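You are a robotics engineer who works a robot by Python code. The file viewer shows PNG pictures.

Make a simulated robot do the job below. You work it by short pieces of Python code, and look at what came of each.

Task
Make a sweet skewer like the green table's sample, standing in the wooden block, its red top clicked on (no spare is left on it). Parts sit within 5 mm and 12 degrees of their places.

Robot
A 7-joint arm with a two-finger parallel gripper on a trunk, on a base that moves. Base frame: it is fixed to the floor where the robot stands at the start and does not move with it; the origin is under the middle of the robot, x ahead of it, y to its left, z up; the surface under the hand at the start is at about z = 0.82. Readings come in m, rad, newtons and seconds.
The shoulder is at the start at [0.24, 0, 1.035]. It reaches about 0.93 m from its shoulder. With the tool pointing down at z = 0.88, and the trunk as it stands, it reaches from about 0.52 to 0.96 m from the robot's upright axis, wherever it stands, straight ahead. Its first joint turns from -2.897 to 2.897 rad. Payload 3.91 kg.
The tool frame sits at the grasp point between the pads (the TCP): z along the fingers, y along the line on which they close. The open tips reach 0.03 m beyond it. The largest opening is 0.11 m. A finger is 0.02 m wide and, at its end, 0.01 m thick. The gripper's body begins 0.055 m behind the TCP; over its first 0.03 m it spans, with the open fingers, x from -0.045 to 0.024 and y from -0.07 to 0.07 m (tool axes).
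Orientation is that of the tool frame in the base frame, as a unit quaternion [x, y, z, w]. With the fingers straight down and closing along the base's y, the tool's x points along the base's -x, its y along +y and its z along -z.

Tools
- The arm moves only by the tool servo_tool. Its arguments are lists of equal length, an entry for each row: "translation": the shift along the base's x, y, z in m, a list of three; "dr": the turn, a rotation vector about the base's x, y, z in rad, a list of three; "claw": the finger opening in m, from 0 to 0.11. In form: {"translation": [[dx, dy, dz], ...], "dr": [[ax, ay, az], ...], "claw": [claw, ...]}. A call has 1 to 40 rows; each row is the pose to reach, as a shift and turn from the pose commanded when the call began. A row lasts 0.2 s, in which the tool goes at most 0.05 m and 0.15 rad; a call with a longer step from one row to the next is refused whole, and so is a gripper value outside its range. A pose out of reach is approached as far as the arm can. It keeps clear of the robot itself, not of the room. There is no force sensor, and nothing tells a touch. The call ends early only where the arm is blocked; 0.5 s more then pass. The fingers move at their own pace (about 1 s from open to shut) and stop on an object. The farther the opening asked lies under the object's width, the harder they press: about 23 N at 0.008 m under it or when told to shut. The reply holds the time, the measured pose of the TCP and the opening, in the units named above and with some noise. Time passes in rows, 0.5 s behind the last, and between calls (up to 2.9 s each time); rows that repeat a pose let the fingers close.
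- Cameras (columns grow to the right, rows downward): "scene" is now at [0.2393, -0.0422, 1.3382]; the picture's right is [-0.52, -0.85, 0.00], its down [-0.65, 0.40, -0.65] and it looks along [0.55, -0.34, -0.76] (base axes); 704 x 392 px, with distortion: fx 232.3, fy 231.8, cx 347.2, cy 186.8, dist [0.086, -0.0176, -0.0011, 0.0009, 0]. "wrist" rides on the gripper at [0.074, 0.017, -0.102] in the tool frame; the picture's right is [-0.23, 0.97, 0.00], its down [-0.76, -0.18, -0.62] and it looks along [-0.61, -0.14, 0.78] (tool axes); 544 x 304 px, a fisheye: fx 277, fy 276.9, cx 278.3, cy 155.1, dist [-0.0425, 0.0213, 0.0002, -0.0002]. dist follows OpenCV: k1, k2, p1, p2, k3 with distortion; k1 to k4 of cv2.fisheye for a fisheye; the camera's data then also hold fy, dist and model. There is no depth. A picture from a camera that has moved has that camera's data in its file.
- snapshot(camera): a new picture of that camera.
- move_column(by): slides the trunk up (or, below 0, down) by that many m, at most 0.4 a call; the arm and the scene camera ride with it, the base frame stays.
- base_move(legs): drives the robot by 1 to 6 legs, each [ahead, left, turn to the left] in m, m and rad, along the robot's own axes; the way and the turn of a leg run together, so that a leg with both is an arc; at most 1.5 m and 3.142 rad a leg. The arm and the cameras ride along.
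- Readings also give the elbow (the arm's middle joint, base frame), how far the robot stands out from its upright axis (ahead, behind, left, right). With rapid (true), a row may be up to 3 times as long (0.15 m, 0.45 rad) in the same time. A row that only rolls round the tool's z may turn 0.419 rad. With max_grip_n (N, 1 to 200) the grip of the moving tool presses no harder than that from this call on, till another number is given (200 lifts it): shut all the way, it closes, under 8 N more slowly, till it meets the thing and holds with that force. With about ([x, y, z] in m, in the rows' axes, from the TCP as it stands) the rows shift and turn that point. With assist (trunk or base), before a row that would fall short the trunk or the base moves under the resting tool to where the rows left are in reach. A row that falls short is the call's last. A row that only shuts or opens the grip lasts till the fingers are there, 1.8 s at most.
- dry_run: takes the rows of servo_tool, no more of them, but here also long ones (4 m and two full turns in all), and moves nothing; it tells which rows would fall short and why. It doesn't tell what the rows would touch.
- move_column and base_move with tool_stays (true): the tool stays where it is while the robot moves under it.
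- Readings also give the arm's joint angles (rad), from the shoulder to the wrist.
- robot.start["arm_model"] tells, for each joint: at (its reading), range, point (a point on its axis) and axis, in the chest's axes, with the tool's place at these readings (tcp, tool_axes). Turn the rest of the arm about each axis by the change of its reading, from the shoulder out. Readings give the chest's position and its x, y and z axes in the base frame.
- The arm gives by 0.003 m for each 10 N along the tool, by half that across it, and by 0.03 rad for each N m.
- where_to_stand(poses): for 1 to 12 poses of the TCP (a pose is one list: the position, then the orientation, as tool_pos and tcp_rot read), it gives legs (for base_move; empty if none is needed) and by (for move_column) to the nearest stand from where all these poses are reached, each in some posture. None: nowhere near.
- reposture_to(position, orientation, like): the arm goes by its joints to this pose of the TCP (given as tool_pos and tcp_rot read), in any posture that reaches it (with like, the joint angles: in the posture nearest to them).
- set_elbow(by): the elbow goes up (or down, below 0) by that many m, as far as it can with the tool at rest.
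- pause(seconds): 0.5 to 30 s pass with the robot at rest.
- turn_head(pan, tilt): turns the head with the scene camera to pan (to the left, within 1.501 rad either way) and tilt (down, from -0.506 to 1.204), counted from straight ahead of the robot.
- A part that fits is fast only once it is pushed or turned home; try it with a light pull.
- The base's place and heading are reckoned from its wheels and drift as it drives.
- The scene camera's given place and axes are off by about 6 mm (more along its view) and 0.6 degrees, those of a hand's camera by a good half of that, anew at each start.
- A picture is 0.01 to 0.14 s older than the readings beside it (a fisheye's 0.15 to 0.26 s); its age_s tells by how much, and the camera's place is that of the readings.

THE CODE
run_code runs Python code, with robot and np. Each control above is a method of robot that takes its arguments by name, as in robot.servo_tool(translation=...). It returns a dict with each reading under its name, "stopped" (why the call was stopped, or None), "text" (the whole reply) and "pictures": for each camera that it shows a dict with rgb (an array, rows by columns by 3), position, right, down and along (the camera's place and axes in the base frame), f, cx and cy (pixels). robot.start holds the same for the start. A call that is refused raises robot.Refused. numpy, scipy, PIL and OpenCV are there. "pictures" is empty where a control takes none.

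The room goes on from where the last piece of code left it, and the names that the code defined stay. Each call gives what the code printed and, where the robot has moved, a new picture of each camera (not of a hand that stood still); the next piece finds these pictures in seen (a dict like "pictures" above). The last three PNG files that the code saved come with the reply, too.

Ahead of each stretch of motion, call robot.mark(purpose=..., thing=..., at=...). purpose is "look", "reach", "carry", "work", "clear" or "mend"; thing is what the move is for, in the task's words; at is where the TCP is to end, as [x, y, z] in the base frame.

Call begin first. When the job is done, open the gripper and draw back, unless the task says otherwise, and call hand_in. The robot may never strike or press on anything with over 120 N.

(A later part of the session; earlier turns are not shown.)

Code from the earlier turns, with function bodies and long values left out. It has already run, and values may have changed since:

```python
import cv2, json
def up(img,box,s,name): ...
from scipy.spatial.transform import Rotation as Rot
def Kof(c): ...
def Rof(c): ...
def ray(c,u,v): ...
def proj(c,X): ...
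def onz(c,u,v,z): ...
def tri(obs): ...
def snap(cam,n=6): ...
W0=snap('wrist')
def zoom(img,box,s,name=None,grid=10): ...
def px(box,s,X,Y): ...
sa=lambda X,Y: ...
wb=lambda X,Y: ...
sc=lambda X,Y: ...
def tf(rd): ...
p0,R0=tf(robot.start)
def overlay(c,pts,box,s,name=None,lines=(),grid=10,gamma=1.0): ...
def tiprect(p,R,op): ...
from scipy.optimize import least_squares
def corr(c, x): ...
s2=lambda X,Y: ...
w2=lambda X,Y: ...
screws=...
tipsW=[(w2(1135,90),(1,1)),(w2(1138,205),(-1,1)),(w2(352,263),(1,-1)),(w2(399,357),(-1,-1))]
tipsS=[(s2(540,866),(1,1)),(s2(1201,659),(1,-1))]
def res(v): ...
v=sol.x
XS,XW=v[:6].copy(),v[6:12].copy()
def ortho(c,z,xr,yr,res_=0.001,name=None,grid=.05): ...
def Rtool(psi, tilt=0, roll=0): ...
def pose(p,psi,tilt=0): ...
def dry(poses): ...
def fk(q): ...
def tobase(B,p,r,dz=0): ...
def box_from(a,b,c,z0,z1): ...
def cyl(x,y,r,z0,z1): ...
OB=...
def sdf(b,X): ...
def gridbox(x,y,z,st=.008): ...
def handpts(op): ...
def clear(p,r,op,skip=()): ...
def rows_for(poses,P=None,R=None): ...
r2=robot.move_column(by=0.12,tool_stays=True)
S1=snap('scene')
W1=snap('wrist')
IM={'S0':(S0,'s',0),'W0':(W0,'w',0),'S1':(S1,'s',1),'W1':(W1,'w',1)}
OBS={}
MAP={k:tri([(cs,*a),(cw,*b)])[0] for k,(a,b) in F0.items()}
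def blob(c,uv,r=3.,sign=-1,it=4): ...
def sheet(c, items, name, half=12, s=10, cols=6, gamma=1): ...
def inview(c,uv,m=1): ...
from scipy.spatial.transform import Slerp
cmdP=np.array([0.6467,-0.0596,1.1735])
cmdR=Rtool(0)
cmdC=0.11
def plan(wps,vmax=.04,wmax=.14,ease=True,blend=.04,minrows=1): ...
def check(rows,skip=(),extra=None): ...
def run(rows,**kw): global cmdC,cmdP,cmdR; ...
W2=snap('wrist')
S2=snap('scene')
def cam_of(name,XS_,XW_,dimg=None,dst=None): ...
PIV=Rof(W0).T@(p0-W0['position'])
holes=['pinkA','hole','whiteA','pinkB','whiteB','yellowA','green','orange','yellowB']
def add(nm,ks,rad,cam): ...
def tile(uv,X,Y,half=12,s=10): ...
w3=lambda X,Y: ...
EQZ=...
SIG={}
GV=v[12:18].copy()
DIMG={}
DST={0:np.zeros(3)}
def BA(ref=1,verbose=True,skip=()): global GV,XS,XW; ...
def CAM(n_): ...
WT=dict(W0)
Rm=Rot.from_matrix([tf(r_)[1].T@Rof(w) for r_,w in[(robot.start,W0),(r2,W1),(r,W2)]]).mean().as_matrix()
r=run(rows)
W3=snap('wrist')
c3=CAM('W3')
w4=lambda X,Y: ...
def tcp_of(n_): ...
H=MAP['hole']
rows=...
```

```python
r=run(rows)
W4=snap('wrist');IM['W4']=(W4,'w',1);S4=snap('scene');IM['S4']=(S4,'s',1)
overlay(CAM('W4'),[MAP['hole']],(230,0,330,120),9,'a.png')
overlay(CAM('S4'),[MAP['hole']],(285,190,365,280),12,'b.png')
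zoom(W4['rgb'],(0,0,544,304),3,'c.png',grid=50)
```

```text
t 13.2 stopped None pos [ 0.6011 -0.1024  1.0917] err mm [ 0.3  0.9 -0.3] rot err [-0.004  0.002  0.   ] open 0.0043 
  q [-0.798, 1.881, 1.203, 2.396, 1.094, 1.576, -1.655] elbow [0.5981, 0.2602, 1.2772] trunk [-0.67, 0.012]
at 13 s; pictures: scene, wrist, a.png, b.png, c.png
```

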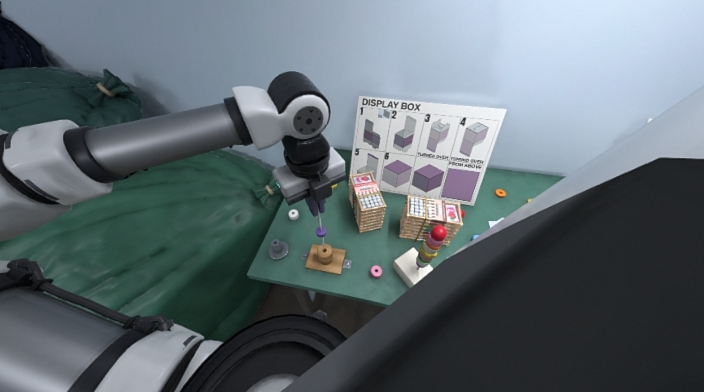

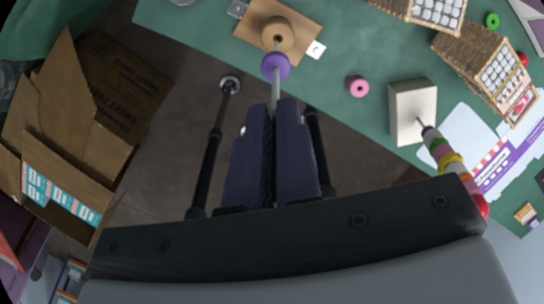

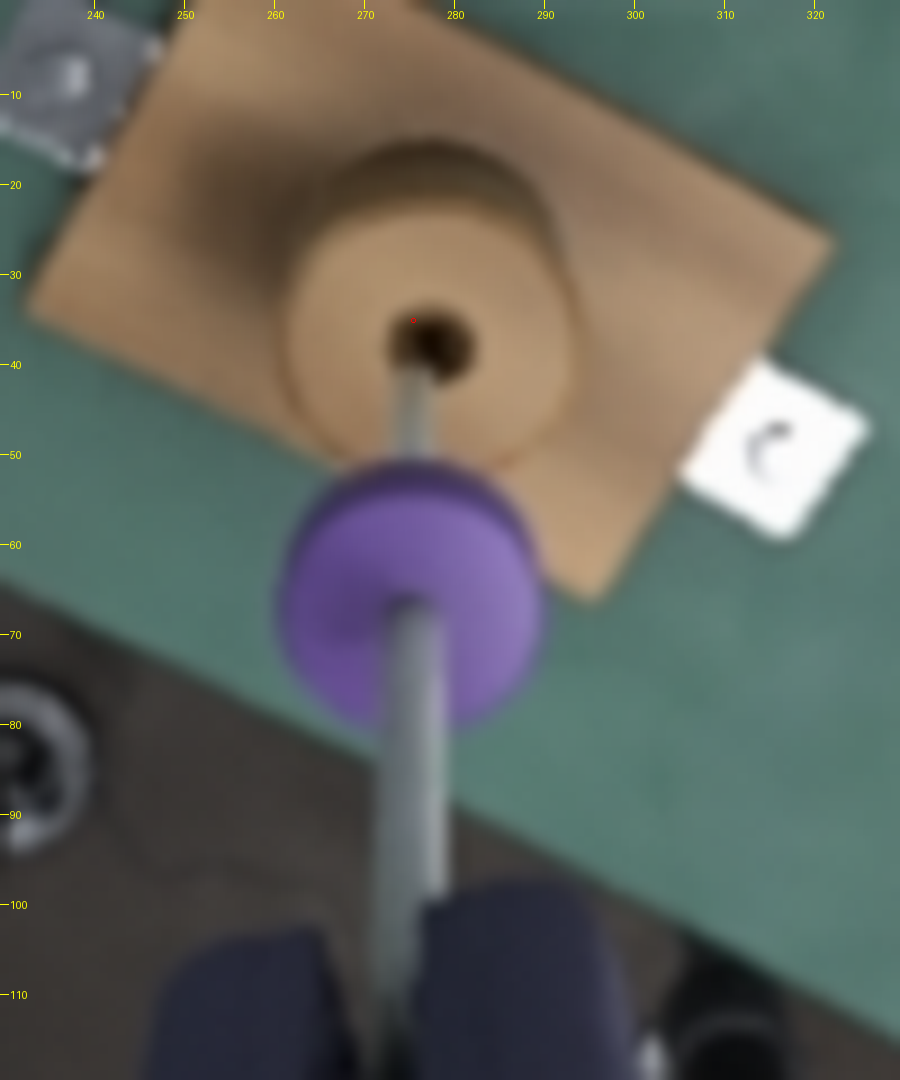

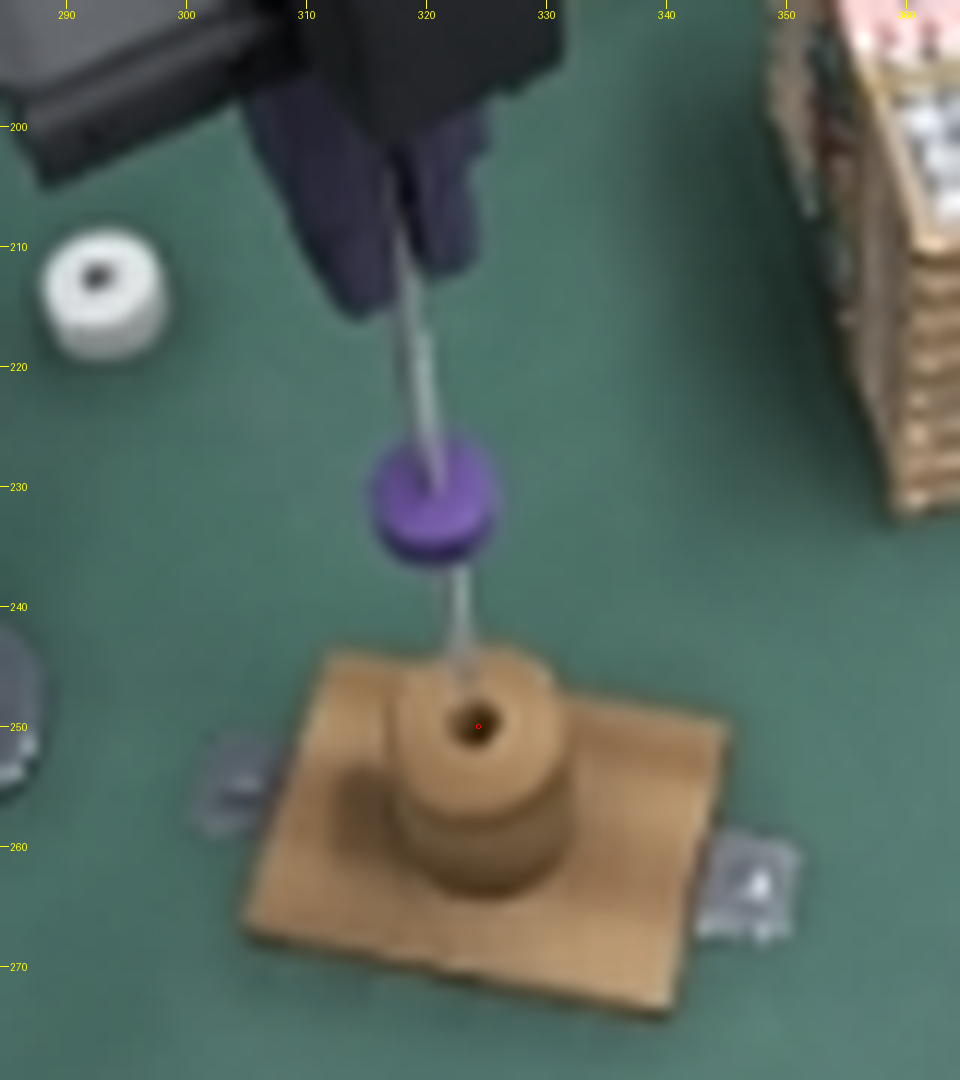

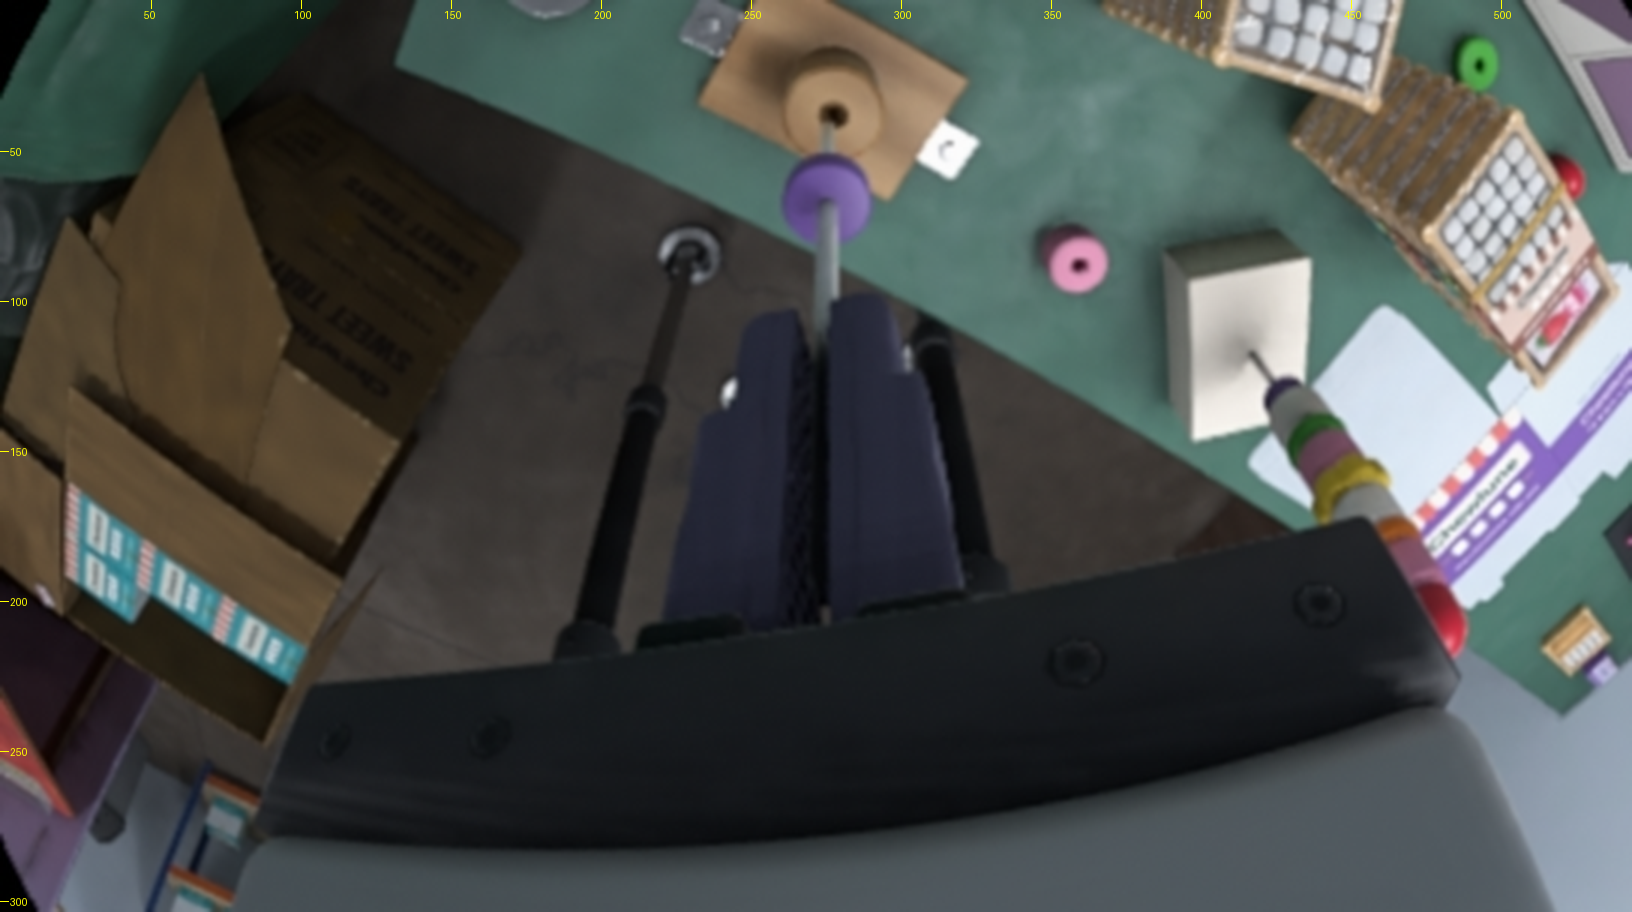

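```python
w5=lambda X,Y:px((230,0),9,X,Y); w6=lambda X,Y:px((0,0),3,X,Y); s5=lambda X,Y:px((285,190),12,X,Y)
OBS['hole']['W4']=w5(432,346);OBS['b1']['W4']=w5(24,313);OBS['b2']['W4']=w5(595,605);OBS['b3']['W4']=w5(838,239)
OBS['pinkA']['W4']=blob(W4,w6(1079,265),r=5);OBS['tcorner']['W4']=w6(395,66);OBS['sblk']['W4']=w6(1312,258);OBS['sblk2']['W4']=w6(1189,278)
add('S4',['pinkA','hole','whiteA','orange'],2.3,CAM('S4'))
OBS['foot4']={'W4':w5(414,380),'S4':s5(464,680)};MAP['foot4']=np.array([.6,-.102,.895])
OBS['stop4']={'W4':w5(411,612),'S4':s5(432,491)};MAP['stop4']=np.array([.6,-.102,.985]);SIG['foot4']=.6
BA()
p4,R4=tcp_of('W4');print(p4,(R4*cmdR.inv()).as_rotvec())
for k in('foot4','stop4','hole'):print(k,MAP[k],R4.inv().apply(MAP[k]-p4))
```

```text
cost 36.6 XS [ 0.0038 -0.001   0.0016 -0.0021  0.0153  0.0112] XW [ 0.0016 -0.002   0.0017  0.0002  0.0019  0.0083] sd [0.0003 0.0006 0.0009 0.002  0.0024 0.0022] G [ 0.0223 -0.0622  0.0461  0.0253  0.009   0.0299] stands {0: array([-0.0005, -0.0005,  0.002 ])}
pinkA [ 0.4949 -0.1989  0.8388] [1.2 1.  2. ] {}
hole [ 0.6005 -0.1034  0.8778] [0.7 0.6 1.8] {}
whiteA [ 0.782  -0.086   0.8394] [1.6 0.8 2.9] {}
pinkB [ 0.8732 -0.1572  0.8387] [1.4 1.1 2. ] {}
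whiteB [ 0.9485 -0.2441  0.8393] [2.7 1.8 2.9] {}
yellowA [ 0.8336 -0.2566  0.8311] [2.1 1.7 3. ] {}
green [ 0.9069 -0.3307  0.8236] [3.7 2.6 4. ] {}
tip [0.7067 0.0061 1.0505] [0.6 0.7 1.3] {}
stoptop [0.7005 0.001  0.9109] [0.8 0.8 2.2] {}
holdertop [ 0.7016 -0.0006  0.8653] [4.4 1.6 6.7] {}
tcorner [0.6791 0.0949 0.8187] [0.9 1.1 2.3] {}
b1 [ 0.6091 -0.0435  0.8261] [0.7 0.6 2.1] {}
b2 [ 0.5411 -0.1152  0.8262] [1.  0.8 2.1] {}
b3 [ 0.5912 -0.1627  0.8259] [0.9 0.8 2.1] {}
screwR [ 0.557  -0.1492  0.82  ] [2.2 1.6 6.2] {}
orange [ 0.494  -0.7265  0.8234] [2.6 5.3 4. ] {}
yellowB [ 0.4102 -0.7673  0.8311] [2.9 5.  3. ] {}
stackA1 [ 0.6172 -0.2304  0.9431] [2.9 2.5 5.1] {}
sblk [ 0.489  -0.3193  0.8558] [1.4 1.6 2.1] {'S0': [0.7, -0.2]}
sblk2 [ 0.4869 -0.2499  0.8555] [1.3 1.3 2. ] {}
stackB1 [ 0.4489 -0.4227  0.9434] [2.  4.  3.9] {}
hbase [ 0.6974 -0.0021  0.8236] [0.7 0.8 2.6] {}
foot4 [ 0.6017 -0.1015  0.8995] [1.  0.8 3. ] {}
stop4 [ 0.6013 -0.1012  0.9809] [0.8 0.6 1.7] {}
{'W0': [0.1, 0.0, 0.1, -1.0, 0.4, 1.0], 'W1': [-0.5, 0.9, 0.2, 0.3, -0.6, -0.7], 'W2': [-0.4, -0.2, -0.4, 1.4, 0.9, -0.5], 'W3': [-0.4, -0.9, 0.0, -0.5, -0.2, 1.0], 'W4': [1.6, 0.2, 0.1, 1.1, -1.6, -0.5]}
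[ 0.6029 -0.1013  1.0923] [-0.0037 -0.0022 -0.0027]
foot4 [ 0.6017 -0.1015  0.8995] [-0.0016 -0.0005  0.1928]
stop4 [ 0.6013 -0.1012  0.9809] [-0.0018 -0.0005  0.1114]
hole [ 0.6005 -0.1034  0.8778] [-0.0029  0.0013  0.2146]
at 13 s; pictures: none, as the robot has not moved
```

```python
rows=plan([(cmdP+[-.0012,-.0019,-.019],cmdR,0)],vmax=.012)
r=run(rows)
W5=snap('wrist');IM['W5']=(W5,'w',1);S5=snap('scene')
overlay(CAM('W5'),[MAP['hole']],(240,10,320,90),11,'a.png')
overlay(corr(S5,XS),[MAP['hole']],(300,215,350,270),16,'b.png')
```

```text
t 14.0 stopped None pos [ 0.601  -0.1045  1.0735] err mm [1.4 0.7 0.5] rot err [-0.004  0.004 -0.002] open 0.0043 
  q [-0.787, 1.871, 1.255, 2.417, 1.14, 1.543, -1.669] elbow [0.605, 0.2553, 1.2711] trunk [-0.67, 0.012]
at 14 s; pictures: scene, wrist, a.png, b.png
```

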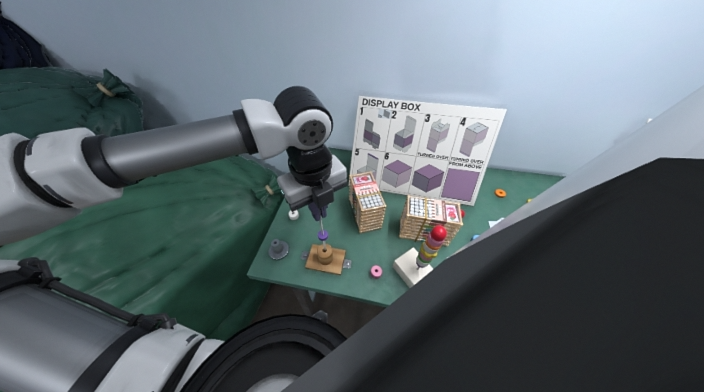

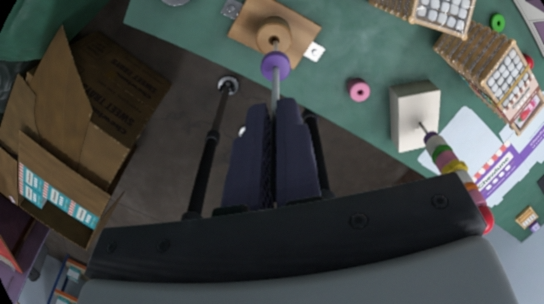

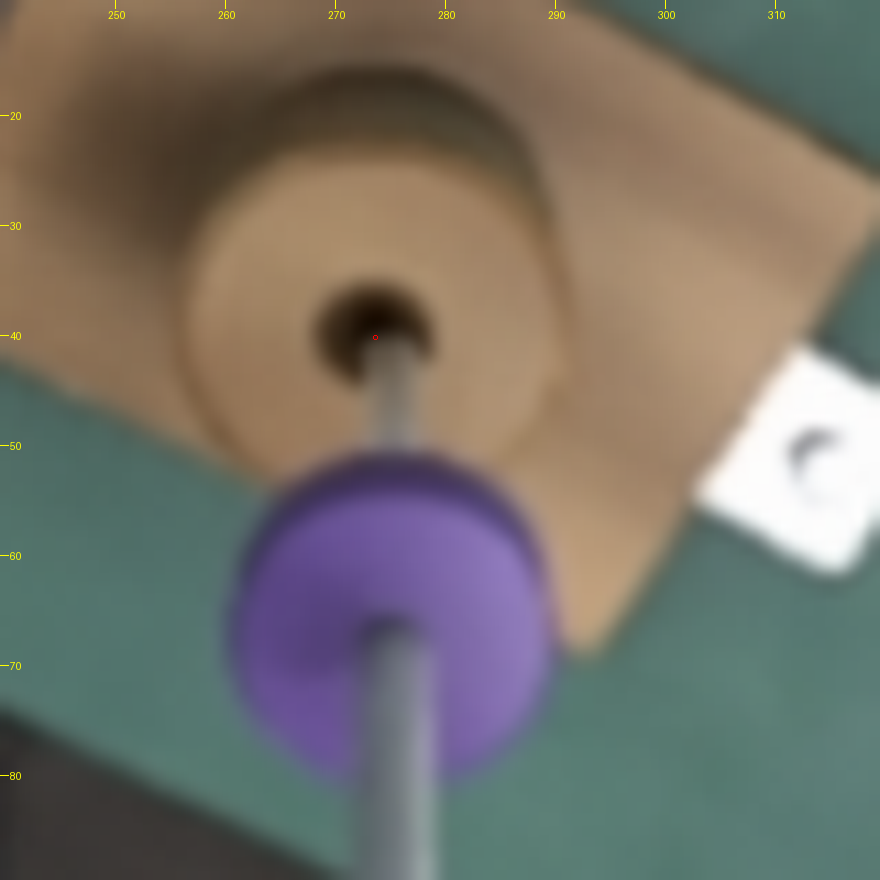

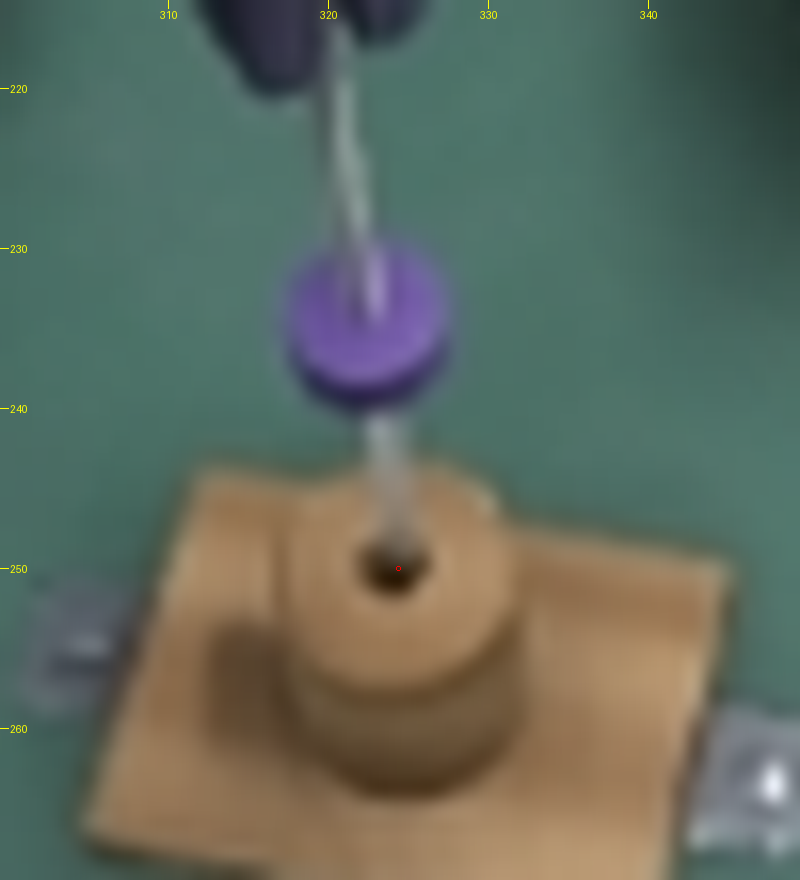

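```python
W5b=snap('wrist');print(W5b['age_s'],W5['age_s'],W5b['position']-W5['position'],W5b['rd']['text'],W5b['rd']['taken'])
a=W5['rgb'].astype(np.float32).mean(2);b=W5b['rgb'].astype(np.float32).mean(2)
print(cv2.phaseCorrelate(a[0:150,330:500],b[0:150,330:500]),np.abs(a-b).mean())
overlay(corr(W5b,XW),[MAP['hole']],(240,10,320,90),11,'a.png')
```

```text
0.211 0.211 [0. 0. 0.] taken 
((-0.012196990582125977, 0.004151842741165979), 1.0060590893780743) 3.21231
at 14 s; pictures: a.png
```

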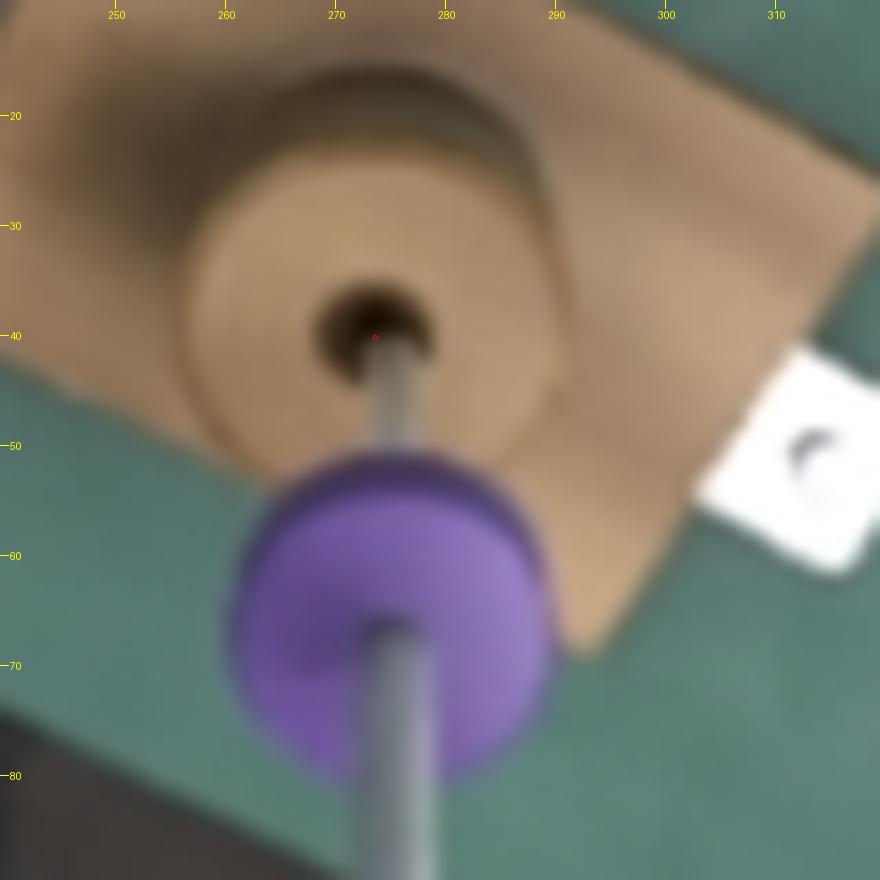

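```python
c5=corr(W5,XW);w7=lambda X,Y:px((240,10),11,X,Y)
hh=onz(c5,*w7(375,337),.878);ff=onz(c5,*w7(393,355),.882);print(hh,ff,hh-ff)
d=(hh-ff)*[1,1,0]
robot.mark(purpose='work',thing='skewer stick into the wooden block',at=[0.601,-0.103,1.025])
P0=cmdP+d
rows=[(P0+[0,0,-dz],cmdR,0) for dz in(0,.003,.009,.017,.025,.031,.033)]
r=run(rows)
W6=snap('wrist')
overlay(corr(W6,XW),[MAP['hole']],(230,0,330,120),8,'a.png')
```

```text
[ 0.6006 -0.1033  0.878 ] [ 0.5993 -0.1048  0.882 ] [ 0.0012  0.0015 -0.004 ]
t 15.8 stopped None pos [ 0.6005 -0.1026  1.0397] err mm [-0.4  1.1 -0.3] rot err [-0.004  0.002 -0.002] open 0.0043 
  q [-0.782, 1.833, 1.353, 2.452, 1.237, 1.501, -1.684] elbow [0.6082, 0.2592, 1.258] trunk [-0.67, 0.012]
at 16 s; pictures: scene, wrist, a.png
```

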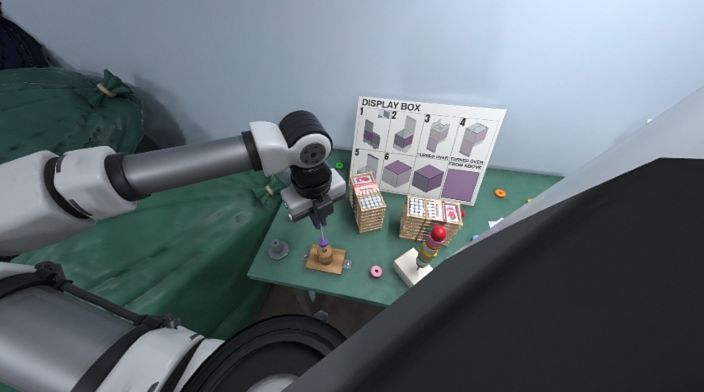

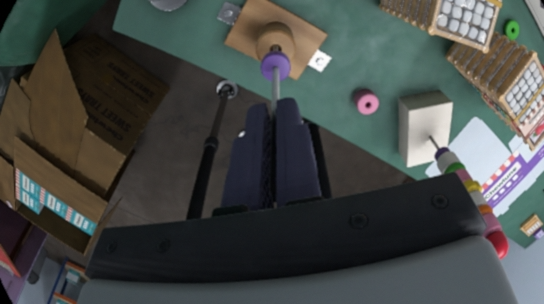

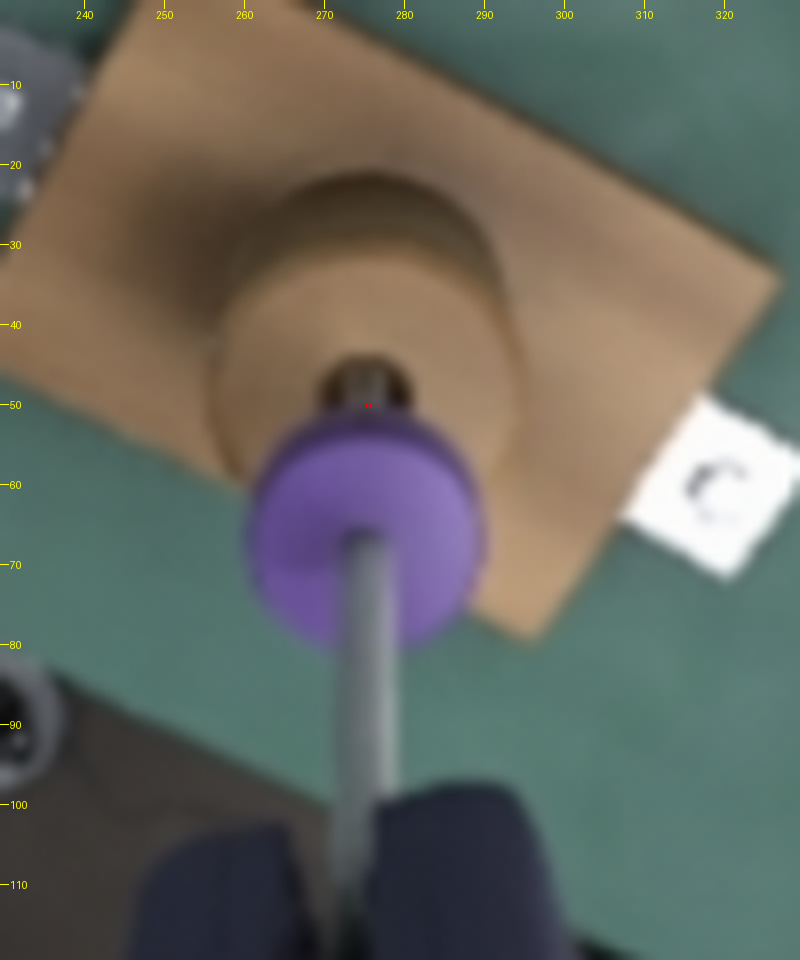

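```python
P0=cmdP.copy()
rows=[(P0+[0,0,-dz],cmdR,0) for dz in(.004,.008,.012,.015,.017,.017)]
r=run(rows)
W7=snap('wrist')
overlay(corr(W7,XW),[MAP['hole']],(230,0,330,120),8,'a.png')
def stopc(c,box=(245,35,305,100)):
    im=c['rgb'][box[1]:box[3],box[0]:box[2]].astype(float);m=np.clip((im[...,2]-im[...,1])/(im[...,2]+10)/.25,0,1)*(im[...,0]>im[...,1]+5)
    yy,xx=np.mgrid[box[1]:box[3],box[0]:box[2]];return (m*xx).sum()/m.sum(),(m*yy).sum()/m.sum(),m.sum()
print([np.round(stopc(w),2) for w in(W4,W5,W6,W7)])
```

```text
t 17.0 stopped None pos [ 0.6013 -0.1022  1.0233] err mm [0.4 1.5 0.3] rot err [-0.004  0.004 -0.002] open 0.0043 
  q [-0.775, 1.82, 1.403, 2.463, 1.285, 1.477, -1.691] elbow [0.6114, 0.257, 1.2519] trunk [-0.67, 0.012]
[array([275.55,  64.63, 579.54]), array([275.53,  64.61, 583.37]), array([275.44,  64.5 , 607.1 ]), array([275.18,  64.6 , 616.17])]
at 17 s; pictures: scene, wrist, a.png
```

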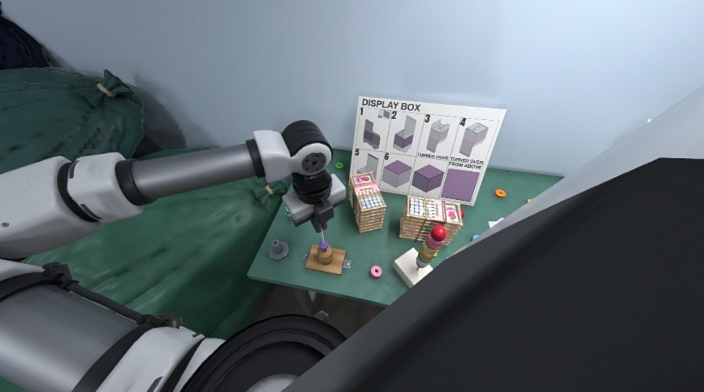

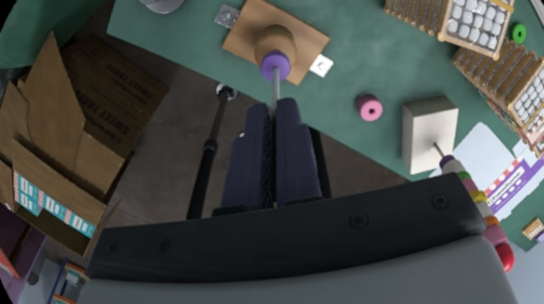

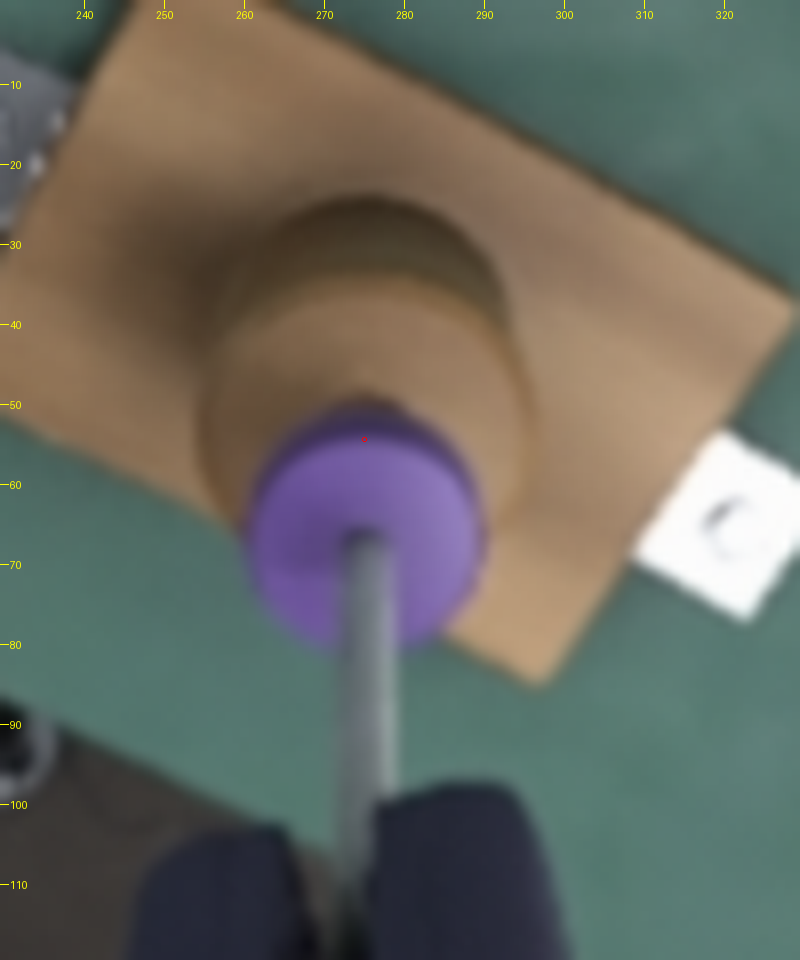

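```python
P0=cmdP.copy()
rows=[(P0+[0,0,-dz],cmdR,0) for dz in(.003,.006,.009,.010,.010)]
r=run(rows)
W8=snap('wrist')
overlay(corr(W8,XW),[MAP['hole']],(230,0,330,120),8,'a.png')
print([np.round(stopc(w),2) for w in(W6,W7,W8)], [w['position'] for w in(W6,W7,W8)])
```

```text
t 18.1 stopped None pos [ 0.6011 -0.1035  1.0225] err mm [0.2 0.2 9.5] rot err [-0.004 -0.004 -0.002] open 0.0043 
  q [-0.771, 1.82, 1.412, 2.466, 1.297, 1.471, -1.698] elbow [0.6148, 0.2569, 1.2498] trunk [-0.67, 0.012]
[array([275.44,  64.5 , 607.1 ]), array([275.18,  64.6 , 616.17]), array([275.14,  64.67, 616.32])] [array([ 0.6767, -0.1199,  1.1429]), array([ 0.6763, -0.1207,  1.1266]), array([ 0.6744, -0.1207,  1.1253])]
at 18 s; pictures: scene, wrist, a.png
```

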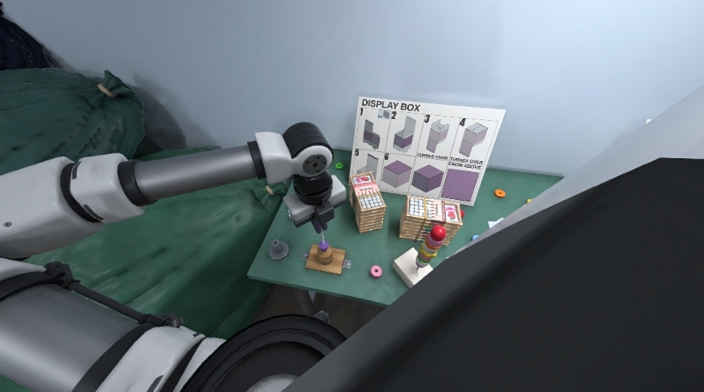

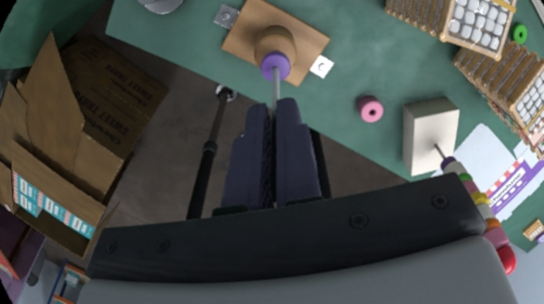

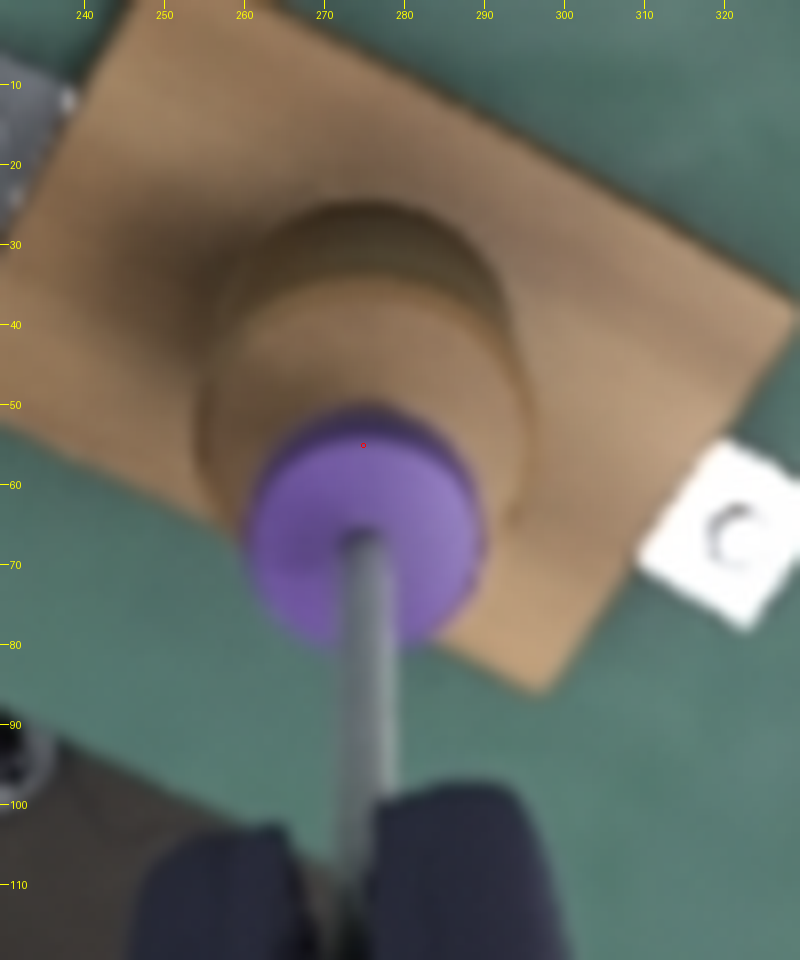

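```python
P0=cmdP.copy()
rows=[([P0[0],P0[1],z],cmdR,0) for z in(1.019,1.023,1.0255,1.0255)]
r=run(rows)
W9=snap('wrist')
def shift(A,B,box):
    a=A['rgb'].astype(np.float32).mean(2)[box[1]:box[3],box[0]:box[2]];b=B['rgb'].astype(np.float32).mean(2)[box[1]:box[3],box[0]:box[2]]
    M=np.eye(2,3,dtype=np.float32);cv2.findTransformECC(a,b,M,cv2.MOTION_TRANSLATION,(3,100,1e-6),None,1);return M[:,2].round(2)
for A in(W7,W8):
    print([shift(A,W9,b) for b in[(350,85,392,130),(215,2,245,30),(305,50,340,85),(455,10,500,50),(20,170,100,230)]])
print(np.round(stopc(W9),2),W9['position'])
```

```text
t 19.1 stopped None pos [ 0.6011 -0.1021  1.0249] err mm [ 0.2  1.6 -0.6] rot err [-0.004 -0.004 -0.002] open 0.0043 
  q [-0.778, 1.824, 1.395, 2.466, 1.278, 1.477, -1.693] elbow [0.6089, 0.257, 1.2521] trunk [-0.67, 0.012]
[array([ 0.3 , -0.42], dtype=float32), array([ 0.15, -0.51], dtype=float32), array([ 0.24, -0.5 ], dtype=float32), array([ 0.21, -1.37], dtype=float32), array([-0.21,  0.64], dtype=float32)]
[array([-0.39, -1.65], dtype=float32), array([ 0.72, -1.04], dtype=float32), array([-0.09, -1.42], dtype=float32), array([-1.94, -1.81], dtype=float32), array([ 0.4 , -0.44], dtype=float32)]
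[275.29  64.62 614.15] [ 0.6755 -0.1188  1.1287]
at 19 s; pictures: scene, wrist
```

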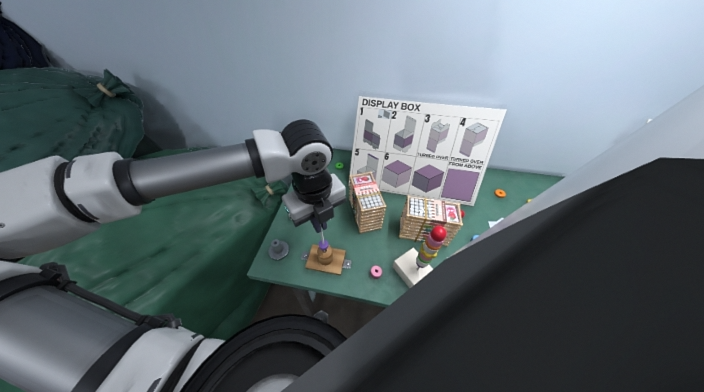

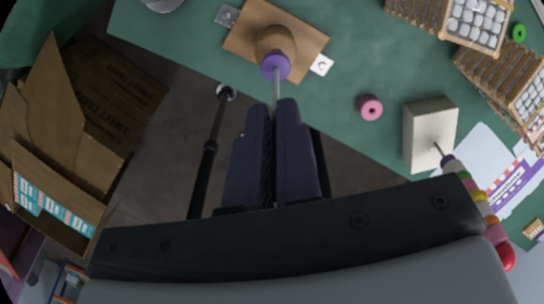

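```python
def relpose(A,B,patches,half=14):
    ca=corr(A,XW);Xs=[];uvB=[]
    a=A['rgb'].astype(np.float32).mean(2);b=B['rgb'].astype(np.float32).mean(2)
    for (u,v,z) in patches:
        x0,y0=max(u-half,0),max(v-half,0);t=a[y0:v+half,x0:u+half]
        M=np.array([[1,0,x0],[0,1,y0]],np.float32)
        try: cv2.findTransformECC(t,b,M,cv2.MOTION_TRANSLATION,(3,100,1e-6),None,3)
        except Exception as e: continue
        uc,vc=(x0+u+half-1)/2,(y0+v+half-1)/2
        Xs.append(onz(ca,uc,vc,z));uvB.append([uc+M[0,2]-x0,vc+M[1,2]-y0])
    Xs=np.array(Xs);uvB=np.array(uvB);ct=corr(WT,XW);Rt=Rof(ca)@Rof(ct).T;piv=ca['position']-Rt@ct['position']
    def f(x):
        R=Rot.from_rotvec(x[3:]).as_matrix();d=dict(ca);d['position']=piv+R@(ca['position']-piv)+x[:3]
        for k in('right','down','along'): d[k]=R@ca[k]
        return (proj(d,Xs)-uvB).ravel()
    s=least_squares(f,np.zeros(6),x_scale=.001,loss='soft_l1',f_scale=.15)
    return (s.x*1000).round(2),np.abs(s.fun).mean().round(2)
pt=[(369,108,.835),(228,16,.822),(226,46,.826),(322,66,.822),(300,82,.826),(327,38,.826),(110,26,.82),(160,14,.822),(518,32,.828),(420,108,.855),(450,108,.855),(412,168,.85),(448,30,.944),(488,42,.944),(475,128,.82),(520,165,.82),(226,92,0.02),(50,190,.3),(30,170,.3),(68,30,.4),(85,215,.3),(100,110,.35)]
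print('press',relpose(W7,W8,pt));print('pull',relpose(W7,W9,pt))
```

```text
press (array([-0.83,  0.24, -3.04, -1.7 , -3.84,  0.56]), np.float64(0.07))
pull (array([-1.25,  0.57,  0.1 , -1.31, -3.38, -0.22]), np.float64(0.06))
at 19 s; pictures: none, as the robot has not moved
```

```python
P0=cmdP.copy()
rows=[([P0[0],P0[1],z],cmdR,0) for z in(1.032,1.037,1.030,1.023,1.017,1.012,1.0105,1.0105,1.0105)]
r=run(rows); Wa=snap('wrist')
rows=[([P0[0],P0[1],z],cmdR,0) for z in(1.016,1.021,1.0235,1.0240,1.0240)]
r=run(rows); r=robot.pause(seconds=0.5); print(r['tool_pos']); Wb=snap('wrist')
print('press again vs first press',relpose(W8,Wa,pt),'pull',relpose(Wa,Wb,pt),np.round(stopc(Wa),2),np.round(stopc(Wb),2))
```

```text
t 21.0 stopped None pos [ 0.6002 -0.1033  1.0195] err mm [-0.7  0.4  9. ] rot err [-0.004 -0.006  0.   ] open 0.0043 
  q [-0.768, 1.813, 1.415, 2.468, 1.302, 1.475, -1.702] elbow [0.6177, 0.259, 1.2466] trunk [-0.67, 0.012]
t 22.2 stopped None pos [ 0.6014 -0.1032  1.0252] err mm [0.5 0.5 1.2] rot err [-0.002  0.002 -0.002] open 0.0043 
  q [-0.773, 1.817, 1.401, 2.463, 1.285, 1.48, -1.695] elbow [0.6148, 0.2573, 1.2488] trunk [-0.67, 0.012]
[0.6014, -0.1032, 1.0251]
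press again vs first press (array([-0.92, -0.45, -1.12,  3.1 , -1.55,  1.51]), np.float64(0.06)) pull (array([ 1.41, -0.38,  3.75, -0.31,  4.91, -1.67]), np.float64(0.09)) [275.21  64.96 624.27] [275.19  64.93 620.6 ]
at 23 s; pictures: scene, wrist
```

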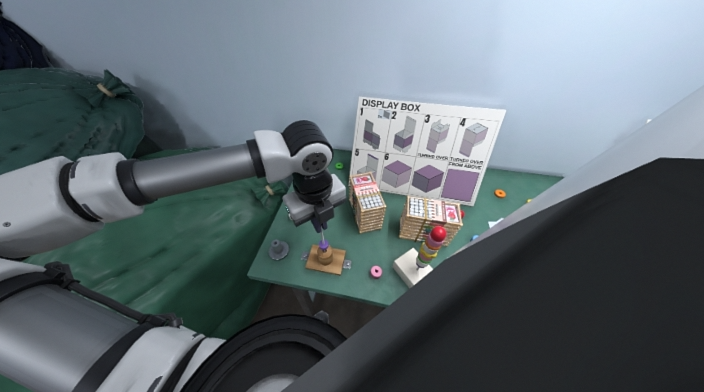

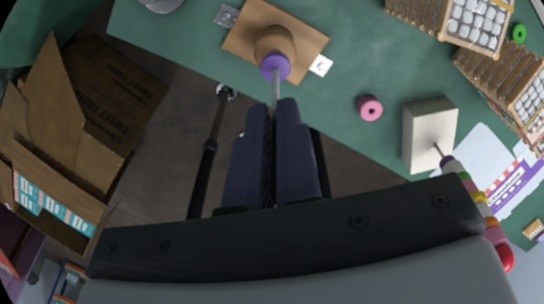

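```python
for k in('tip','stoptop','holdertop','foot4','stop4'): SIG[k]=SIG.get(k,.6)
# the picture W4 was taken before the arm had settled: its pose gets a wide prior later
OFF=np.array([.0006,.0008,0])
robot.mark(purpose='clear',thing='skewer stick',at=[0.601,-0.104,1.021])
P0=cmdP.copy()
rows=[([P0[0],P0[1],1.0205],cmdR,0),([P0[0],P0[1],1.0205],cmdR,0),([P0[0],P0[1],1.0205],cmdR,0.05)]
r=run(rows); W10=snap('wrist');IM['W10']=(W10,'w',1)
zoom(W10['rgb'],(200,0,350,230),5,'a.png')
A=MAP['whiteA']
robot.mark(purpose='reach',thing='white sweet',at=[float(A[0]),float(A[1]),0.853])
rows=plan([([.66,-.1,1.035],Rtool(180),.05),([.75,-.088,.99],Rtool(180),.05),([A[0],A[1],.895]-OFF,Rtool(180),.05)],blend=.03)
OB['skewer']=cyl(.6005,-.1034,.008,.82,1.055)
print([clear(*x) for x in rows],dry(rows)['text'])
```

```text
t 24.2 stopped None pos [ 0.6023 -0.1037  1.0212] err mm [ 1.4 -0.   0.7] rot err [-0.002  0.002 -0.002] open 0.0501 
  q [-0.771, 1.815, 1.412, 2.464, 1.293, 1.475, -1.696] elbow [0.6141, 0.2609, 1.2511] trunk [-0.67, 0.012]
[(0.016, 'skewer'), (0.03, 'skewer'), (0.039, 'skewer'), (0.063, 'skewer'), (0.09, 'skewer'), (0.078, 'holder'), (0.064, 'holder'), (0.065, 'holder'), (0.067, 'holder')] every row is in reach
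at 24 s; pictures: scene, wrist, a.png
```

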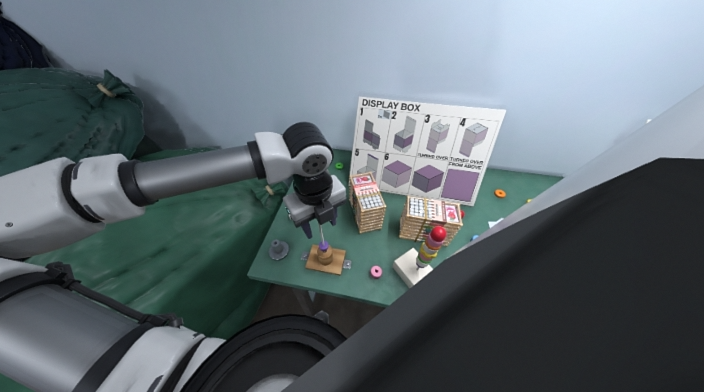

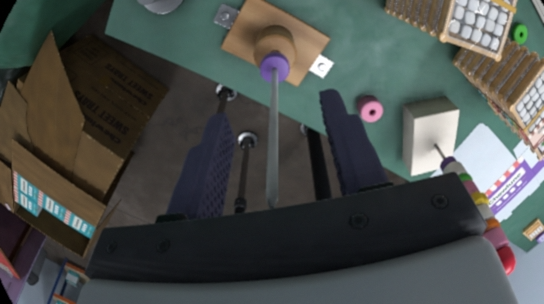

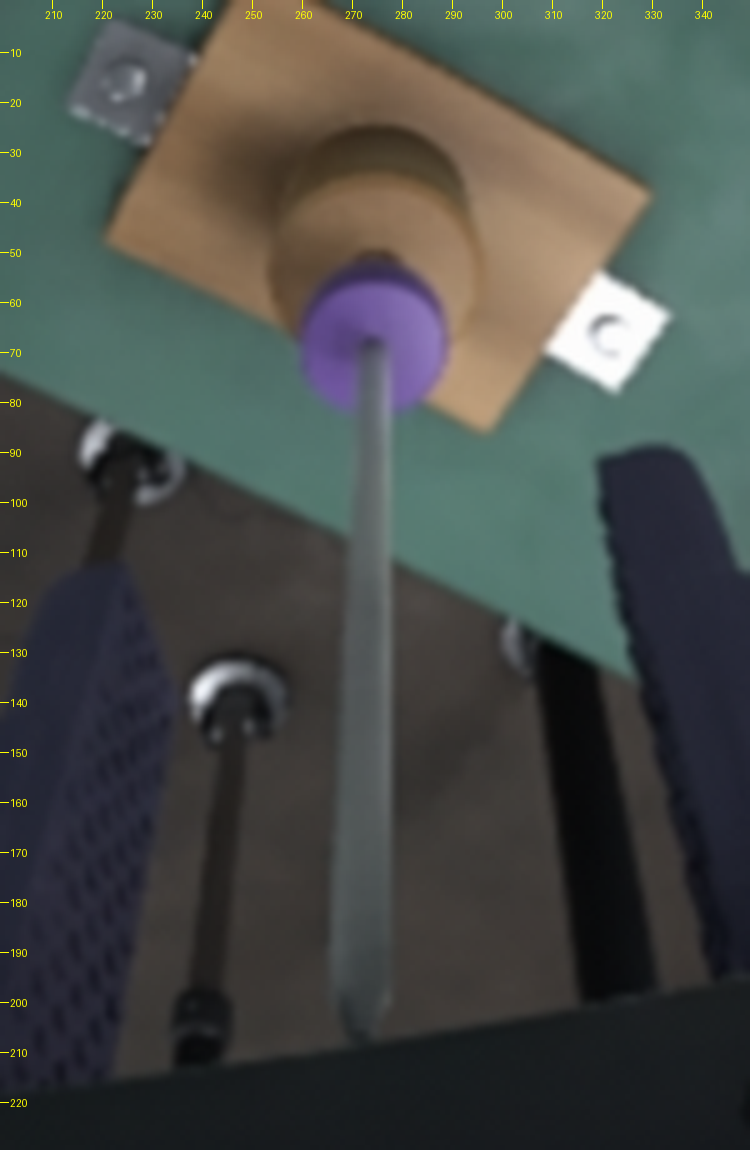

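```python
def plan(wps,vmax=.04,wmax=.14,blend=.04,tail=(.6,.25,.05,.004),head=(.55,)):
    Ps=[cmdP]+[np.array(w[0],float) for w in wps];Rs=[cmdR]+[w[1] for w in wps];Cs=[cmdC]+[w[2] for w in wps]
    L=np.array([max(np.linalg.norm(Ps[i+1]-Ps[i])/vmax,(Rs[i+1]*Rs[i].inv()).magnitude()/wmax,1e-3) for i in range(len(wps))])
    T=np.r_[0,np.cumsum(L)];sl=Slerp(T,Rot.concatenate(Rs));Pa=np.array(Ps);N=T[-1]
    m=max(int(np.ceil(N-sum(tail)-sum(head))),0);w=np.r_[head,np.ones(m),tail]
    ts=np.minimum(np.cumsum(w)/w.sum()*N,N)
    pos=lambda t:np.array([np.interp(t,T,Pa[:,k]) for k in range(3)])
    out=[]
    for t in ts:
        h=min(blend/vmax,t,N-t)
        out.append((np.mean([pos(t+d) for d in np.linspace(-h,h,7)],0),sl(t),float(np.interp(t,T,Cs))))
    out[-1]=(Ps[-1],Rs[-1],Cs[-1])
    return out
rows=plan([([.66,-.1,1.035],Rtool(180),.05),([.75,-.088,.99],Rtool(180),.05),([A[0],A[1],.895]-OFF,Rtool(180),.05)],blend=.03)
r=run(rows)
W11=snap('wrist');IM['W11']=(W11,'w',1);S11=snap('scene');IM['S11']=(S11,'s',1)
overlay(CAM('W11'),[MAP['whiteA'],MAP['hole'],MAP['hbase']],(0,0,544,304),3,'a.png',grid=50)
```

```text
t 26.7 stopped None pos [ 0.7812 -0.0872  0.8956] err mm [-0.2 -0.4  0.6] rot err [-0.002  0.002 -0.002] open 0.0501 
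  q [-0.682, 1.623, 1.754, 1.95, 1.588, 1.379, -1.26] elbow [0.6423, 0.2397, 1.1665] trunk [-0.67, 0.012]
at 27 s; pictures: scene, wrist, a.png
```

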